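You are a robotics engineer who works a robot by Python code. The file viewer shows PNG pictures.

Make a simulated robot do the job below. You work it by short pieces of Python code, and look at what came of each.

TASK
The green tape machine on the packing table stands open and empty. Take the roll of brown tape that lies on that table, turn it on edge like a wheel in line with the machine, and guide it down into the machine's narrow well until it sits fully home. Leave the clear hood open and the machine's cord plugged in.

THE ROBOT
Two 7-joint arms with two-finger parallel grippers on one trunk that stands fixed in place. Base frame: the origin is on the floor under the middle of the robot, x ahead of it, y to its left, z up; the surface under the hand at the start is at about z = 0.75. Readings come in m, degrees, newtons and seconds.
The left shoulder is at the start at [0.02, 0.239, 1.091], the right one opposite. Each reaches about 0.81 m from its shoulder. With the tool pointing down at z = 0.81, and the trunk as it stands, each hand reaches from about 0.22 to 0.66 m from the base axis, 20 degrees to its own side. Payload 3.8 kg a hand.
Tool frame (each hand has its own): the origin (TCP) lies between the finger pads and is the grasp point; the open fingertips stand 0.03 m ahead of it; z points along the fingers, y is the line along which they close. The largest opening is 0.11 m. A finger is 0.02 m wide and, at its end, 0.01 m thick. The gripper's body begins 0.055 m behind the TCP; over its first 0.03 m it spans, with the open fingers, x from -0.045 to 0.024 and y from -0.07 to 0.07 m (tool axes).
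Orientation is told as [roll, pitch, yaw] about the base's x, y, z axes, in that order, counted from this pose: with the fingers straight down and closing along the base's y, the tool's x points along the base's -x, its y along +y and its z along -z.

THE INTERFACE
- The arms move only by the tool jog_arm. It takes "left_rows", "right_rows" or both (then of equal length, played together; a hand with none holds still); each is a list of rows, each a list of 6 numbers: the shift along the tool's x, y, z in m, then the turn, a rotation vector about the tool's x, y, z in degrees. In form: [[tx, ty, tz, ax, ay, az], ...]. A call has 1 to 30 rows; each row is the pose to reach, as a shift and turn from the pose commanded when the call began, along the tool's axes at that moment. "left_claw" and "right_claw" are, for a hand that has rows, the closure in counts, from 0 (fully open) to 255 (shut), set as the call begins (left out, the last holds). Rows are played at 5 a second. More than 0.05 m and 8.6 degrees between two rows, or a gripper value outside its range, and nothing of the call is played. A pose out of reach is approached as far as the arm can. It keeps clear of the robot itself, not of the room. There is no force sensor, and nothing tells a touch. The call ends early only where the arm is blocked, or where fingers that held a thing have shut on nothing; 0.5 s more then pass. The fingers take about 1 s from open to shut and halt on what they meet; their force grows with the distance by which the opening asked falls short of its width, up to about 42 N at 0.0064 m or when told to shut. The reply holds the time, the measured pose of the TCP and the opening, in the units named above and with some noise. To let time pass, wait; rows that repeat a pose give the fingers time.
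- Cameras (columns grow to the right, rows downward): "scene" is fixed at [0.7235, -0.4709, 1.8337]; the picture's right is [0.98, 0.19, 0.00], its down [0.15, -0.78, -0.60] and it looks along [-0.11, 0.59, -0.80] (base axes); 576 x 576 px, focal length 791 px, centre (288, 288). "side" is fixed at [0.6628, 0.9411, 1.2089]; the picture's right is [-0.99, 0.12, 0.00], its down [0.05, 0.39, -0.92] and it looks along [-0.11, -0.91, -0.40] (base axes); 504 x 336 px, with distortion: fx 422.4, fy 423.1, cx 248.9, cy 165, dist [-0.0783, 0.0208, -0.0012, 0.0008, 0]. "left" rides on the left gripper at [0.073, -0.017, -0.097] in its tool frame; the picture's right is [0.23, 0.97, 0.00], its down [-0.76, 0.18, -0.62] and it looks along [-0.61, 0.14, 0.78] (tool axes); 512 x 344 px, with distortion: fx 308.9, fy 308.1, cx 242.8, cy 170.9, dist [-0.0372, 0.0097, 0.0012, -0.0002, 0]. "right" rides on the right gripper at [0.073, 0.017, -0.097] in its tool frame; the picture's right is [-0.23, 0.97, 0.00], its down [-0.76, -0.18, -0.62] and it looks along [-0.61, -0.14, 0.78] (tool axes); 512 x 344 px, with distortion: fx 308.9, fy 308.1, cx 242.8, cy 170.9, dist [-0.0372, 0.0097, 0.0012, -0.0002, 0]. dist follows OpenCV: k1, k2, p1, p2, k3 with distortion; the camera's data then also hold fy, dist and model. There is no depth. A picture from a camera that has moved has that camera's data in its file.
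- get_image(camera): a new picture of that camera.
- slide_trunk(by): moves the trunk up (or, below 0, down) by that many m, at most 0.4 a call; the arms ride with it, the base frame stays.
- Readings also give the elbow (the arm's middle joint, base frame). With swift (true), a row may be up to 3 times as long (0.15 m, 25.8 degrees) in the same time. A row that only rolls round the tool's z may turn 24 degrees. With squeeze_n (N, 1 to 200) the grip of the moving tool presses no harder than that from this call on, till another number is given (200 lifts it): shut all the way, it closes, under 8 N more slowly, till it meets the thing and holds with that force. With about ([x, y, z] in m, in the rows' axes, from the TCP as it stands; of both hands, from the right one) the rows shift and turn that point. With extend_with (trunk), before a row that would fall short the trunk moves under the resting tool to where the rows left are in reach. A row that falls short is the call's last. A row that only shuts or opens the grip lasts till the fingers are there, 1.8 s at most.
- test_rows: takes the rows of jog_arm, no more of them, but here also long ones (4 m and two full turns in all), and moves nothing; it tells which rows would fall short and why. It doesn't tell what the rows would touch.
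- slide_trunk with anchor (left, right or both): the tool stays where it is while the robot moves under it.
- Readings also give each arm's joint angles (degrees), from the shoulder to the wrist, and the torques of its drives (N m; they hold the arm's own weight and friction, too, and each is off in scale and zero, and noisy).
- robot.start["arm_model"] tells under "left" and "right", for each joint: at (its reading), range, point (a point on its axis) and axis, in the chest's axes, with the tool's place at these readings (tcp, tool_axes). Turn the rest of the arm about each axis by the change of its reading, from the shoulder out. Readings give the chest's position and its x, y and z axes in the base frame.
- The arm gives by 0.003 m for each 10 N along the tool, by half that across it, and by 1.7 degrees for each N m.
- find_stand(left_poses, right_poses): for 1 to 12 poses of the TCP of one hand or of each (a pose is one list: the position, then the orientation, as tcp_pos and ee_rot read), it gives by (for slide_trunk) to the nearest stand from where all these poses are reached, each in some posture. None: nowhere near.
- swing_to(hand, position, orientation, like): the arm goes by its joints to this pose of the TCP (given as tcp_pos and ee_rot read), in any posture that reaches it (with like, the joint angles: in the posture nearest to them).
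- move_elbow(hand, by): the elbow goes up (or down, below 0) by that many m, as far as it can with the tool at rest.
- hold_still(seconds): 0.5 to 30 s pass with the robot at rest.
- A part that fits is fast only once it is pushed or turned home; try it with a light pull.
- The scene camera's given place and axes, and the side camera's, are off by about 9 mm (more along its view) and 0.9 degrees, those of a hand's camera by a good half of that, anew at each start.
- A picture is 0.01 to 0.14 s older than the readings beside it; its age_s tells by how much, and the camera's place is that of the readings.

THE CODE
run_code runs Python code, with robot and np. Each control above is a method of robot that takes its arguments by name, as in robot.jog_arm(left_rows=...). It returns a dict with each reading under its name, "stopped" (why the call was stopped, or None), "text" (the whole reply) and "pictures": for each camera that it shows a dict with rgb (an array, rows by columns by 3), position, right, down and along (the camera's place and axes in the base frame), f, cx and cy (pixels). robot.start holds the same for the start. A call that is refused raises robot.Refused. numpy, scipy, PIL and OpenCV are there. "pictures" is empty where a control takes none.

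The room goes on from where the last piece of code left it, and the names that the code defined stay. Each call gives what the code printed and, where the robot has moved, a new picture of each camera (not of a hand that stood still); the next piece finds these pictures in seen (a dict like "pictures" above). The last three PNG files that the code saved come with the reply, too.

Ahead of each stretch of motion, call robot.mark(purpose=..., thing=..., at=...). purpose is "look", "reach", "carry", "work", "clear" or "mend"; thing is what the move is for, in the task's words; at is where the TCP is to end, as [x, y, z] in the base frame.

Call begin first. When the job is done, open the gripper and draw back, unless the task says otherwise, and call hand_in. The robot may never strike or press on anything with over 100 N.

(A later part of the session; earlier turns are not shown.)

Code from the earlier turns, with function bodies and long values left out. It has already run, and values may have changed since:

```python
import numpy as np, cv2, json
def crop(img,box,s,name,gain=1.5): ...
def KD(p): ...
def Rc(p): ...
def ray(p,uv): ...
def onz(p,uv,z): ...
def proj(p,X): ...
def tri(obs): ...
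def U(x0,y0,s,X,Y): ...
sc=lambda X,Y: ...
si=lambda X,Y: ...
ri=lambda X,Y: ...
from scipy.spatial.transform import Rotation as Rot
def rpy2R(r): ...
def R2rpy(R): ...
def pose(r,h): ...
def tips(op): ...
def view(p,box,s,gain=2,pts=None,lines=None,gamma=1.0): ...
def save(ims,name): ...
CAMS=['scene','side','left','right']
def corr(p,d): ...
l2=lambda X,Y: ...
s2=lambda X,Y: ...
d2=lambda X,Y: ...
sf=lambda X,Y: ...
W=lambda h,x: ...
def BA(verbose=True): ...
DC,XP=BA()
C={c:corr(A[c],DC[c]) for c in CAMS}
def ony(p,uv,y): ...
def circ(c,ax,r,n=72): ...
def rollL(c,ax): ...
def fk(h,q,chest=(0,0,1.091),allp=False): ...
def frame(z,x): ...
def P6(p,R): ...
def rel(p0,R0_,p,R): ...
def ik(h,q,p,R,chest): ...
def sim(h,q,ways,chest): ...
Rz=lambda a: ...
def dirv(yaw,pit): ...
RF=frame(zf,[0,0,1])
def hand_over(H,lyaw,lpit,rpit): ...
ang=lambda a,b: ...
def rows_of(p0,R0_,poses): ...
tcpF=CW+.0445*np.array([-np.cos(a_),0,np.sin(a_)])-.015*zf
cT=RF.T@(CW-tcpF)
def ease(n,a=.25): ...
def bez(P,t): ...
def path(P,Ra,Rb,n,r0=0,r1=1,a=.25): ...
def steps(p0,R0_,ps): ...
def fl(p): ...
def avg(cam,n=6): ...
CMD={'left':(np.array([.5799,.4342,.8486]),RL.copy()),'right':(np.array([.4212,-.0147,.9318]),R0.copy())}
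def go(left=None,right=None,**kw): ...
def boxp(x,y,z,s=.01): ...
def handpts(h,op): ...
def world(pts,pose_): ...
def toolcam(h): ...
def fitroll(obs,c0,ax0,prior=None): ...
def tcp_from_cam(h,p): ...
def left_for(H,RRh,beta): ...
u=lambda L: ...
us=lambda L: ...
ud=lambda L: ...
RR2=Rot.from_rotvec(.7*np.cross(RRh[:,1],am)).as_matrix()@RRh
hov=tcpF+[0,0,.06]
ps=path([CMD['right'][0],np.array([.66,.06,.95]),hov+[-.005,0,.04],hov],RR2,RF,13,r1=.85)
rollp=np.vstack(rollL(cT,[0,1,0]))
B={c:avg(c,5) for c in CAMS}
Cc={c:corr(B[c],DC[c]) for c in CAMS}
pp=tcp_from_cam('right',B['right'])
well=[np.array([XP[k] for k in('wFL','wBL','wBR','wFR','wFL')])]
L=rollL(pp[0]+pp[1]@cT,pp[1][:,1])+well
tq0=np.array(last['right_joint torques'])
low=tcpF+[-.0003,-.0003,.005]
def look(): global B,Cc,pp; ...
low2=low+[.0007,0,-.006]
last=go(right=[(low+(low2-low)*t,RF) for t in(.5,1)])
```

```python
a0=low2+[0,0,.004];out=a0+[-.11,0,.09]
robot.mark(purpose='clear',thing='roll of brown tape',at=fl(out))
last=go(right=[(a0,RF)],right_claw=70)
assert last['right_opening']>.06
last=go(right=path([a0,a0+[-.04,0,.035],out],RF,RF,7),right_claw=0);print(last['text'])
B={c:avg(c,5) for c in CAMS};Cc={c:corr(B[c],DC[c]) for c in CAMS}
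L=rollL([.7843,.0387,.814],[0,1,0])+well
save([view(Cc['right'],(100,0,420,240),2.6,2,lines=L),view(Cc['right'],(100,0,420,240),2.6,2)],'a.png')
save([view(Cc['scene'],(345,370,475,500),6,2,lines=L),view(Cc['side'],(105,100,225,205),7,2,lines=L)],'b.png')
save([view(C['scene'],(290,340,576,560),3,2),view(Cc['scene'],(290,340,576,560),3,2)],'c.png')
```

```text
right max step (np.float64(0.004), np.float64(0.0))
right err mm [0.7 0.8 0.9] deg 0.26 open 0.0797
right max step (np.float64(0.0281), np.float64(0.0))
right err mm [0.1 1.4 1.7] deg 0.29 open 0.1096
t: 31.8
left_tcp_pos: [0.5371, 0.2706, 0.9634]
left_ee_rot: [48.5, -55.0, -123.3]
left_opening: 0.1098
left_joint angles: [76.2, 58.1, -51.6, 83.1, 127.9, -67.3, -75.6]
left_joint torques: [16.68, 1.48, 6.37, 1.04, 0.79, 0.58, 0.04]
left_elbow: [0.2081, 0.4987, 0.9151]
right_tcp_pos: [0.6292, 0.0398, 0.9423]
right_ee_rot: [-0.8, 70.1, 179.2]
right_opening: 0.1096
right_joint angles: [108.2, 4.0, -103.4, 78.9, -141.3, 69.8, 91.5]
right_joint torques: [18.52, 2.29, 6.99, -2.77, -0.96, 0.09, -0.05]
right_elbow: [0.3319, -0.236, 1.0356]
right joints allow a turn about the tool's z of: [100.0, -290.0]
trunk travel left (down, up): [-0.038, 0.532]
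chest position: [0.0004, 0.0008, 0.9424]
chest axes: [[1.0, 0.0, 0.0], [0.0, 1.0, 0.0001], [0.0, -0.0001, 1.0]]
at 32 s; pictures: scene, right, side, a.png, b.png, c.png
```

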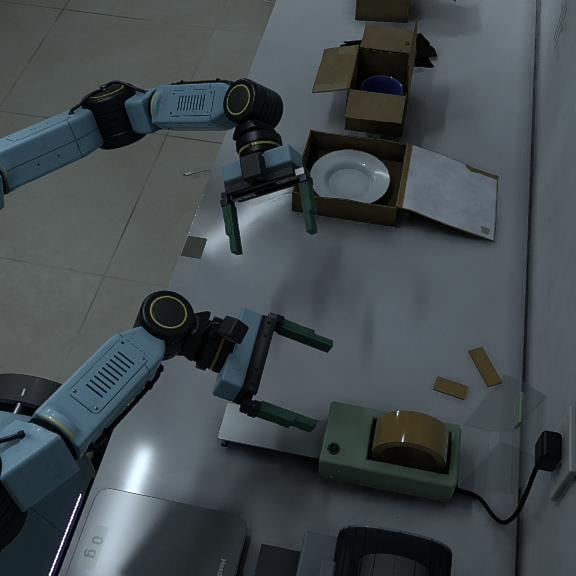

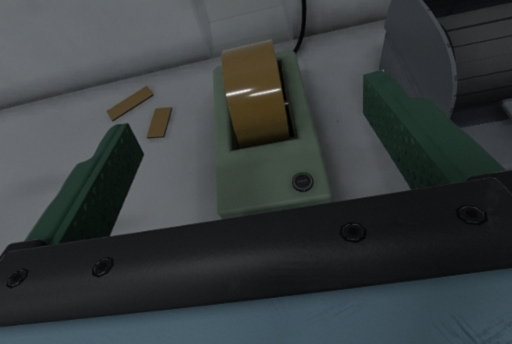

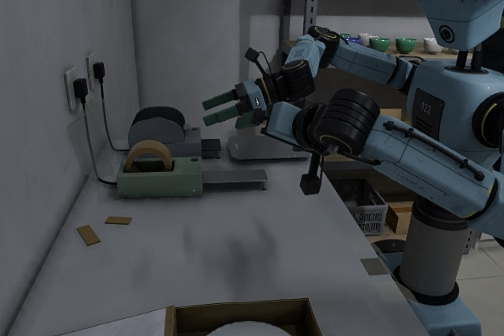

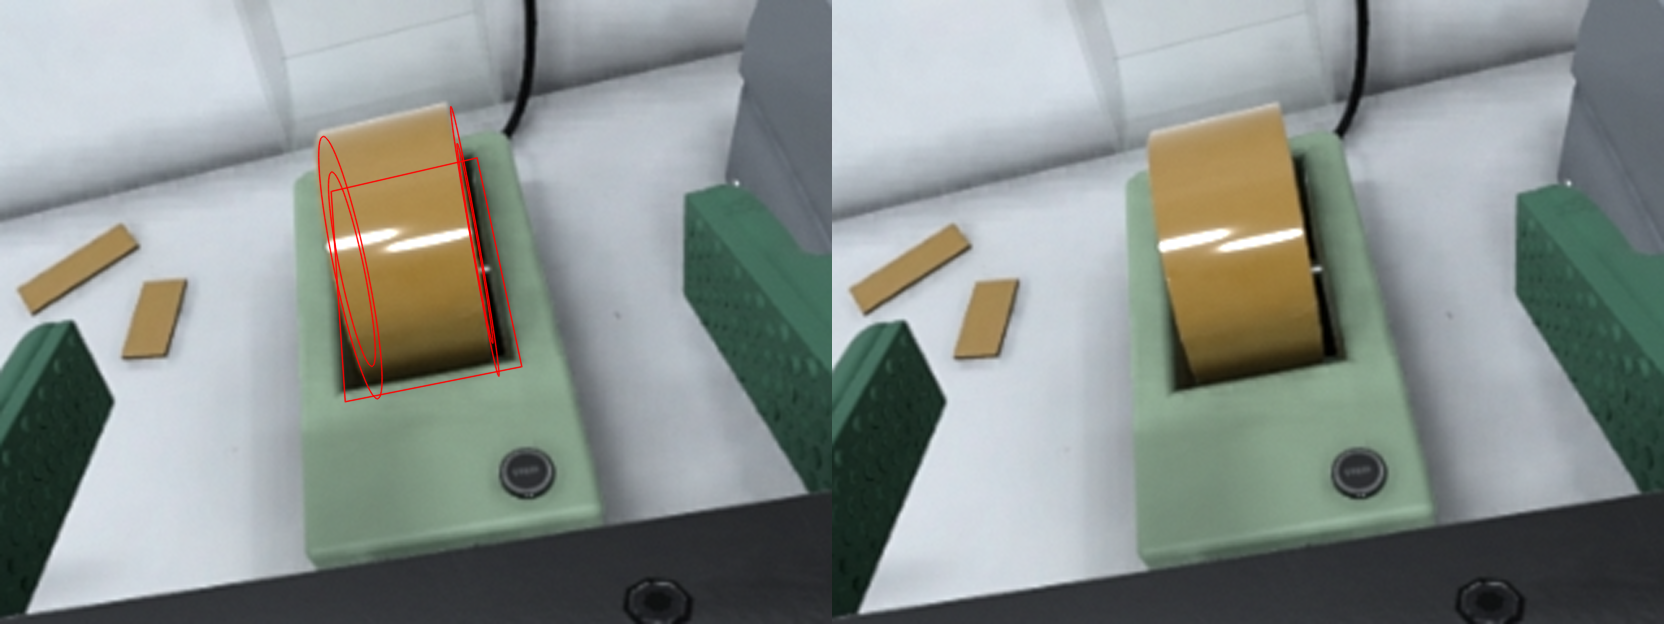

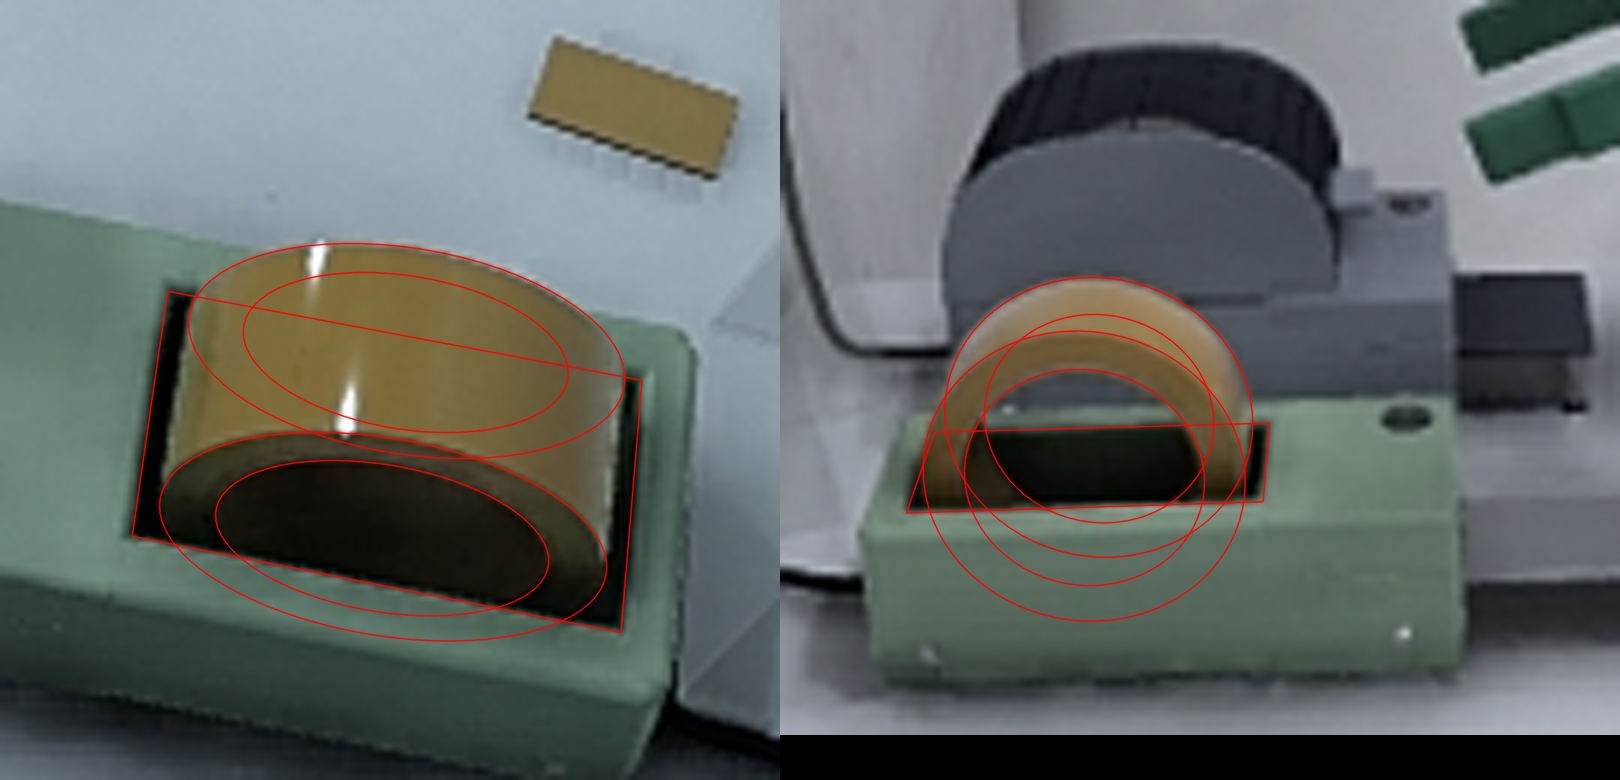

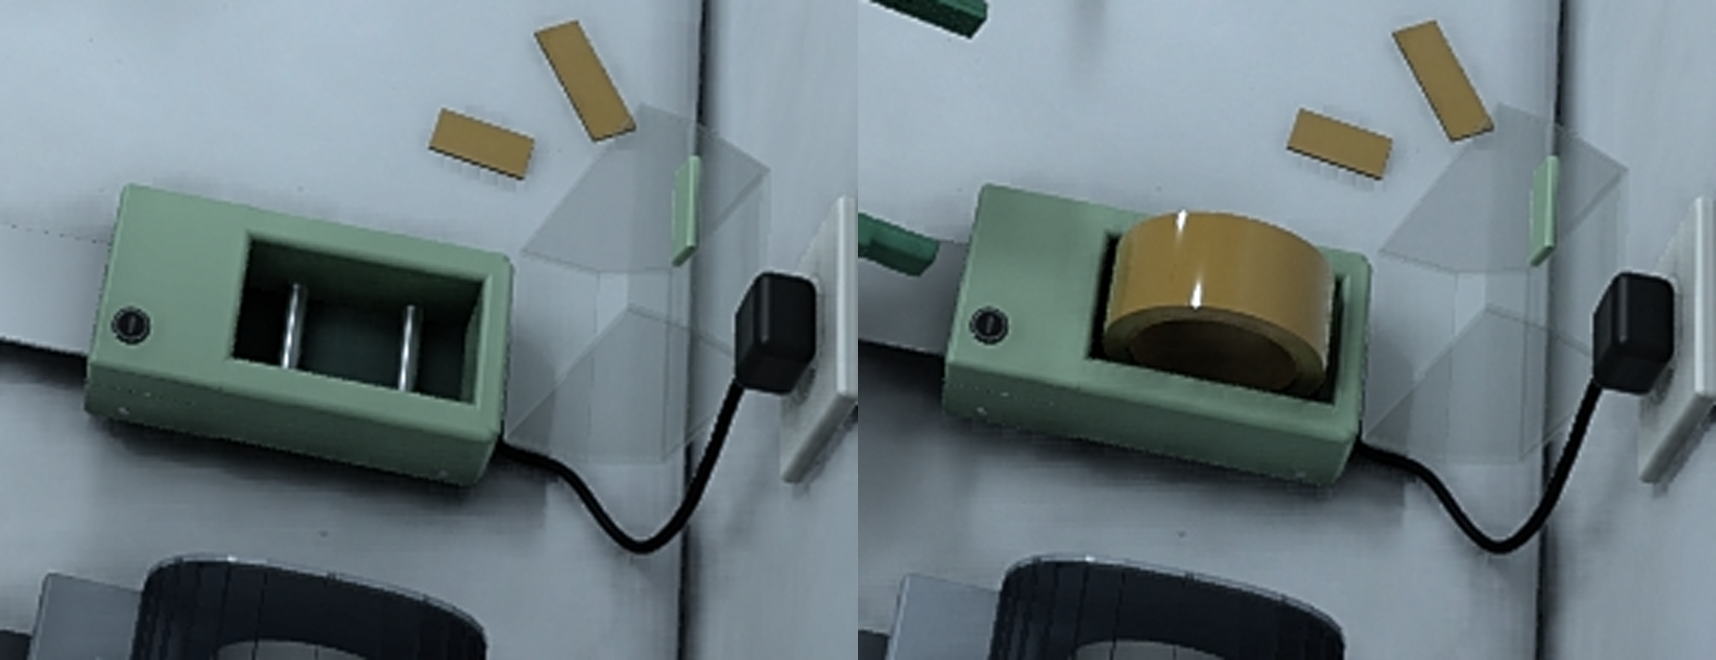

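Request:
hand_in()

```text
Handed in.
```

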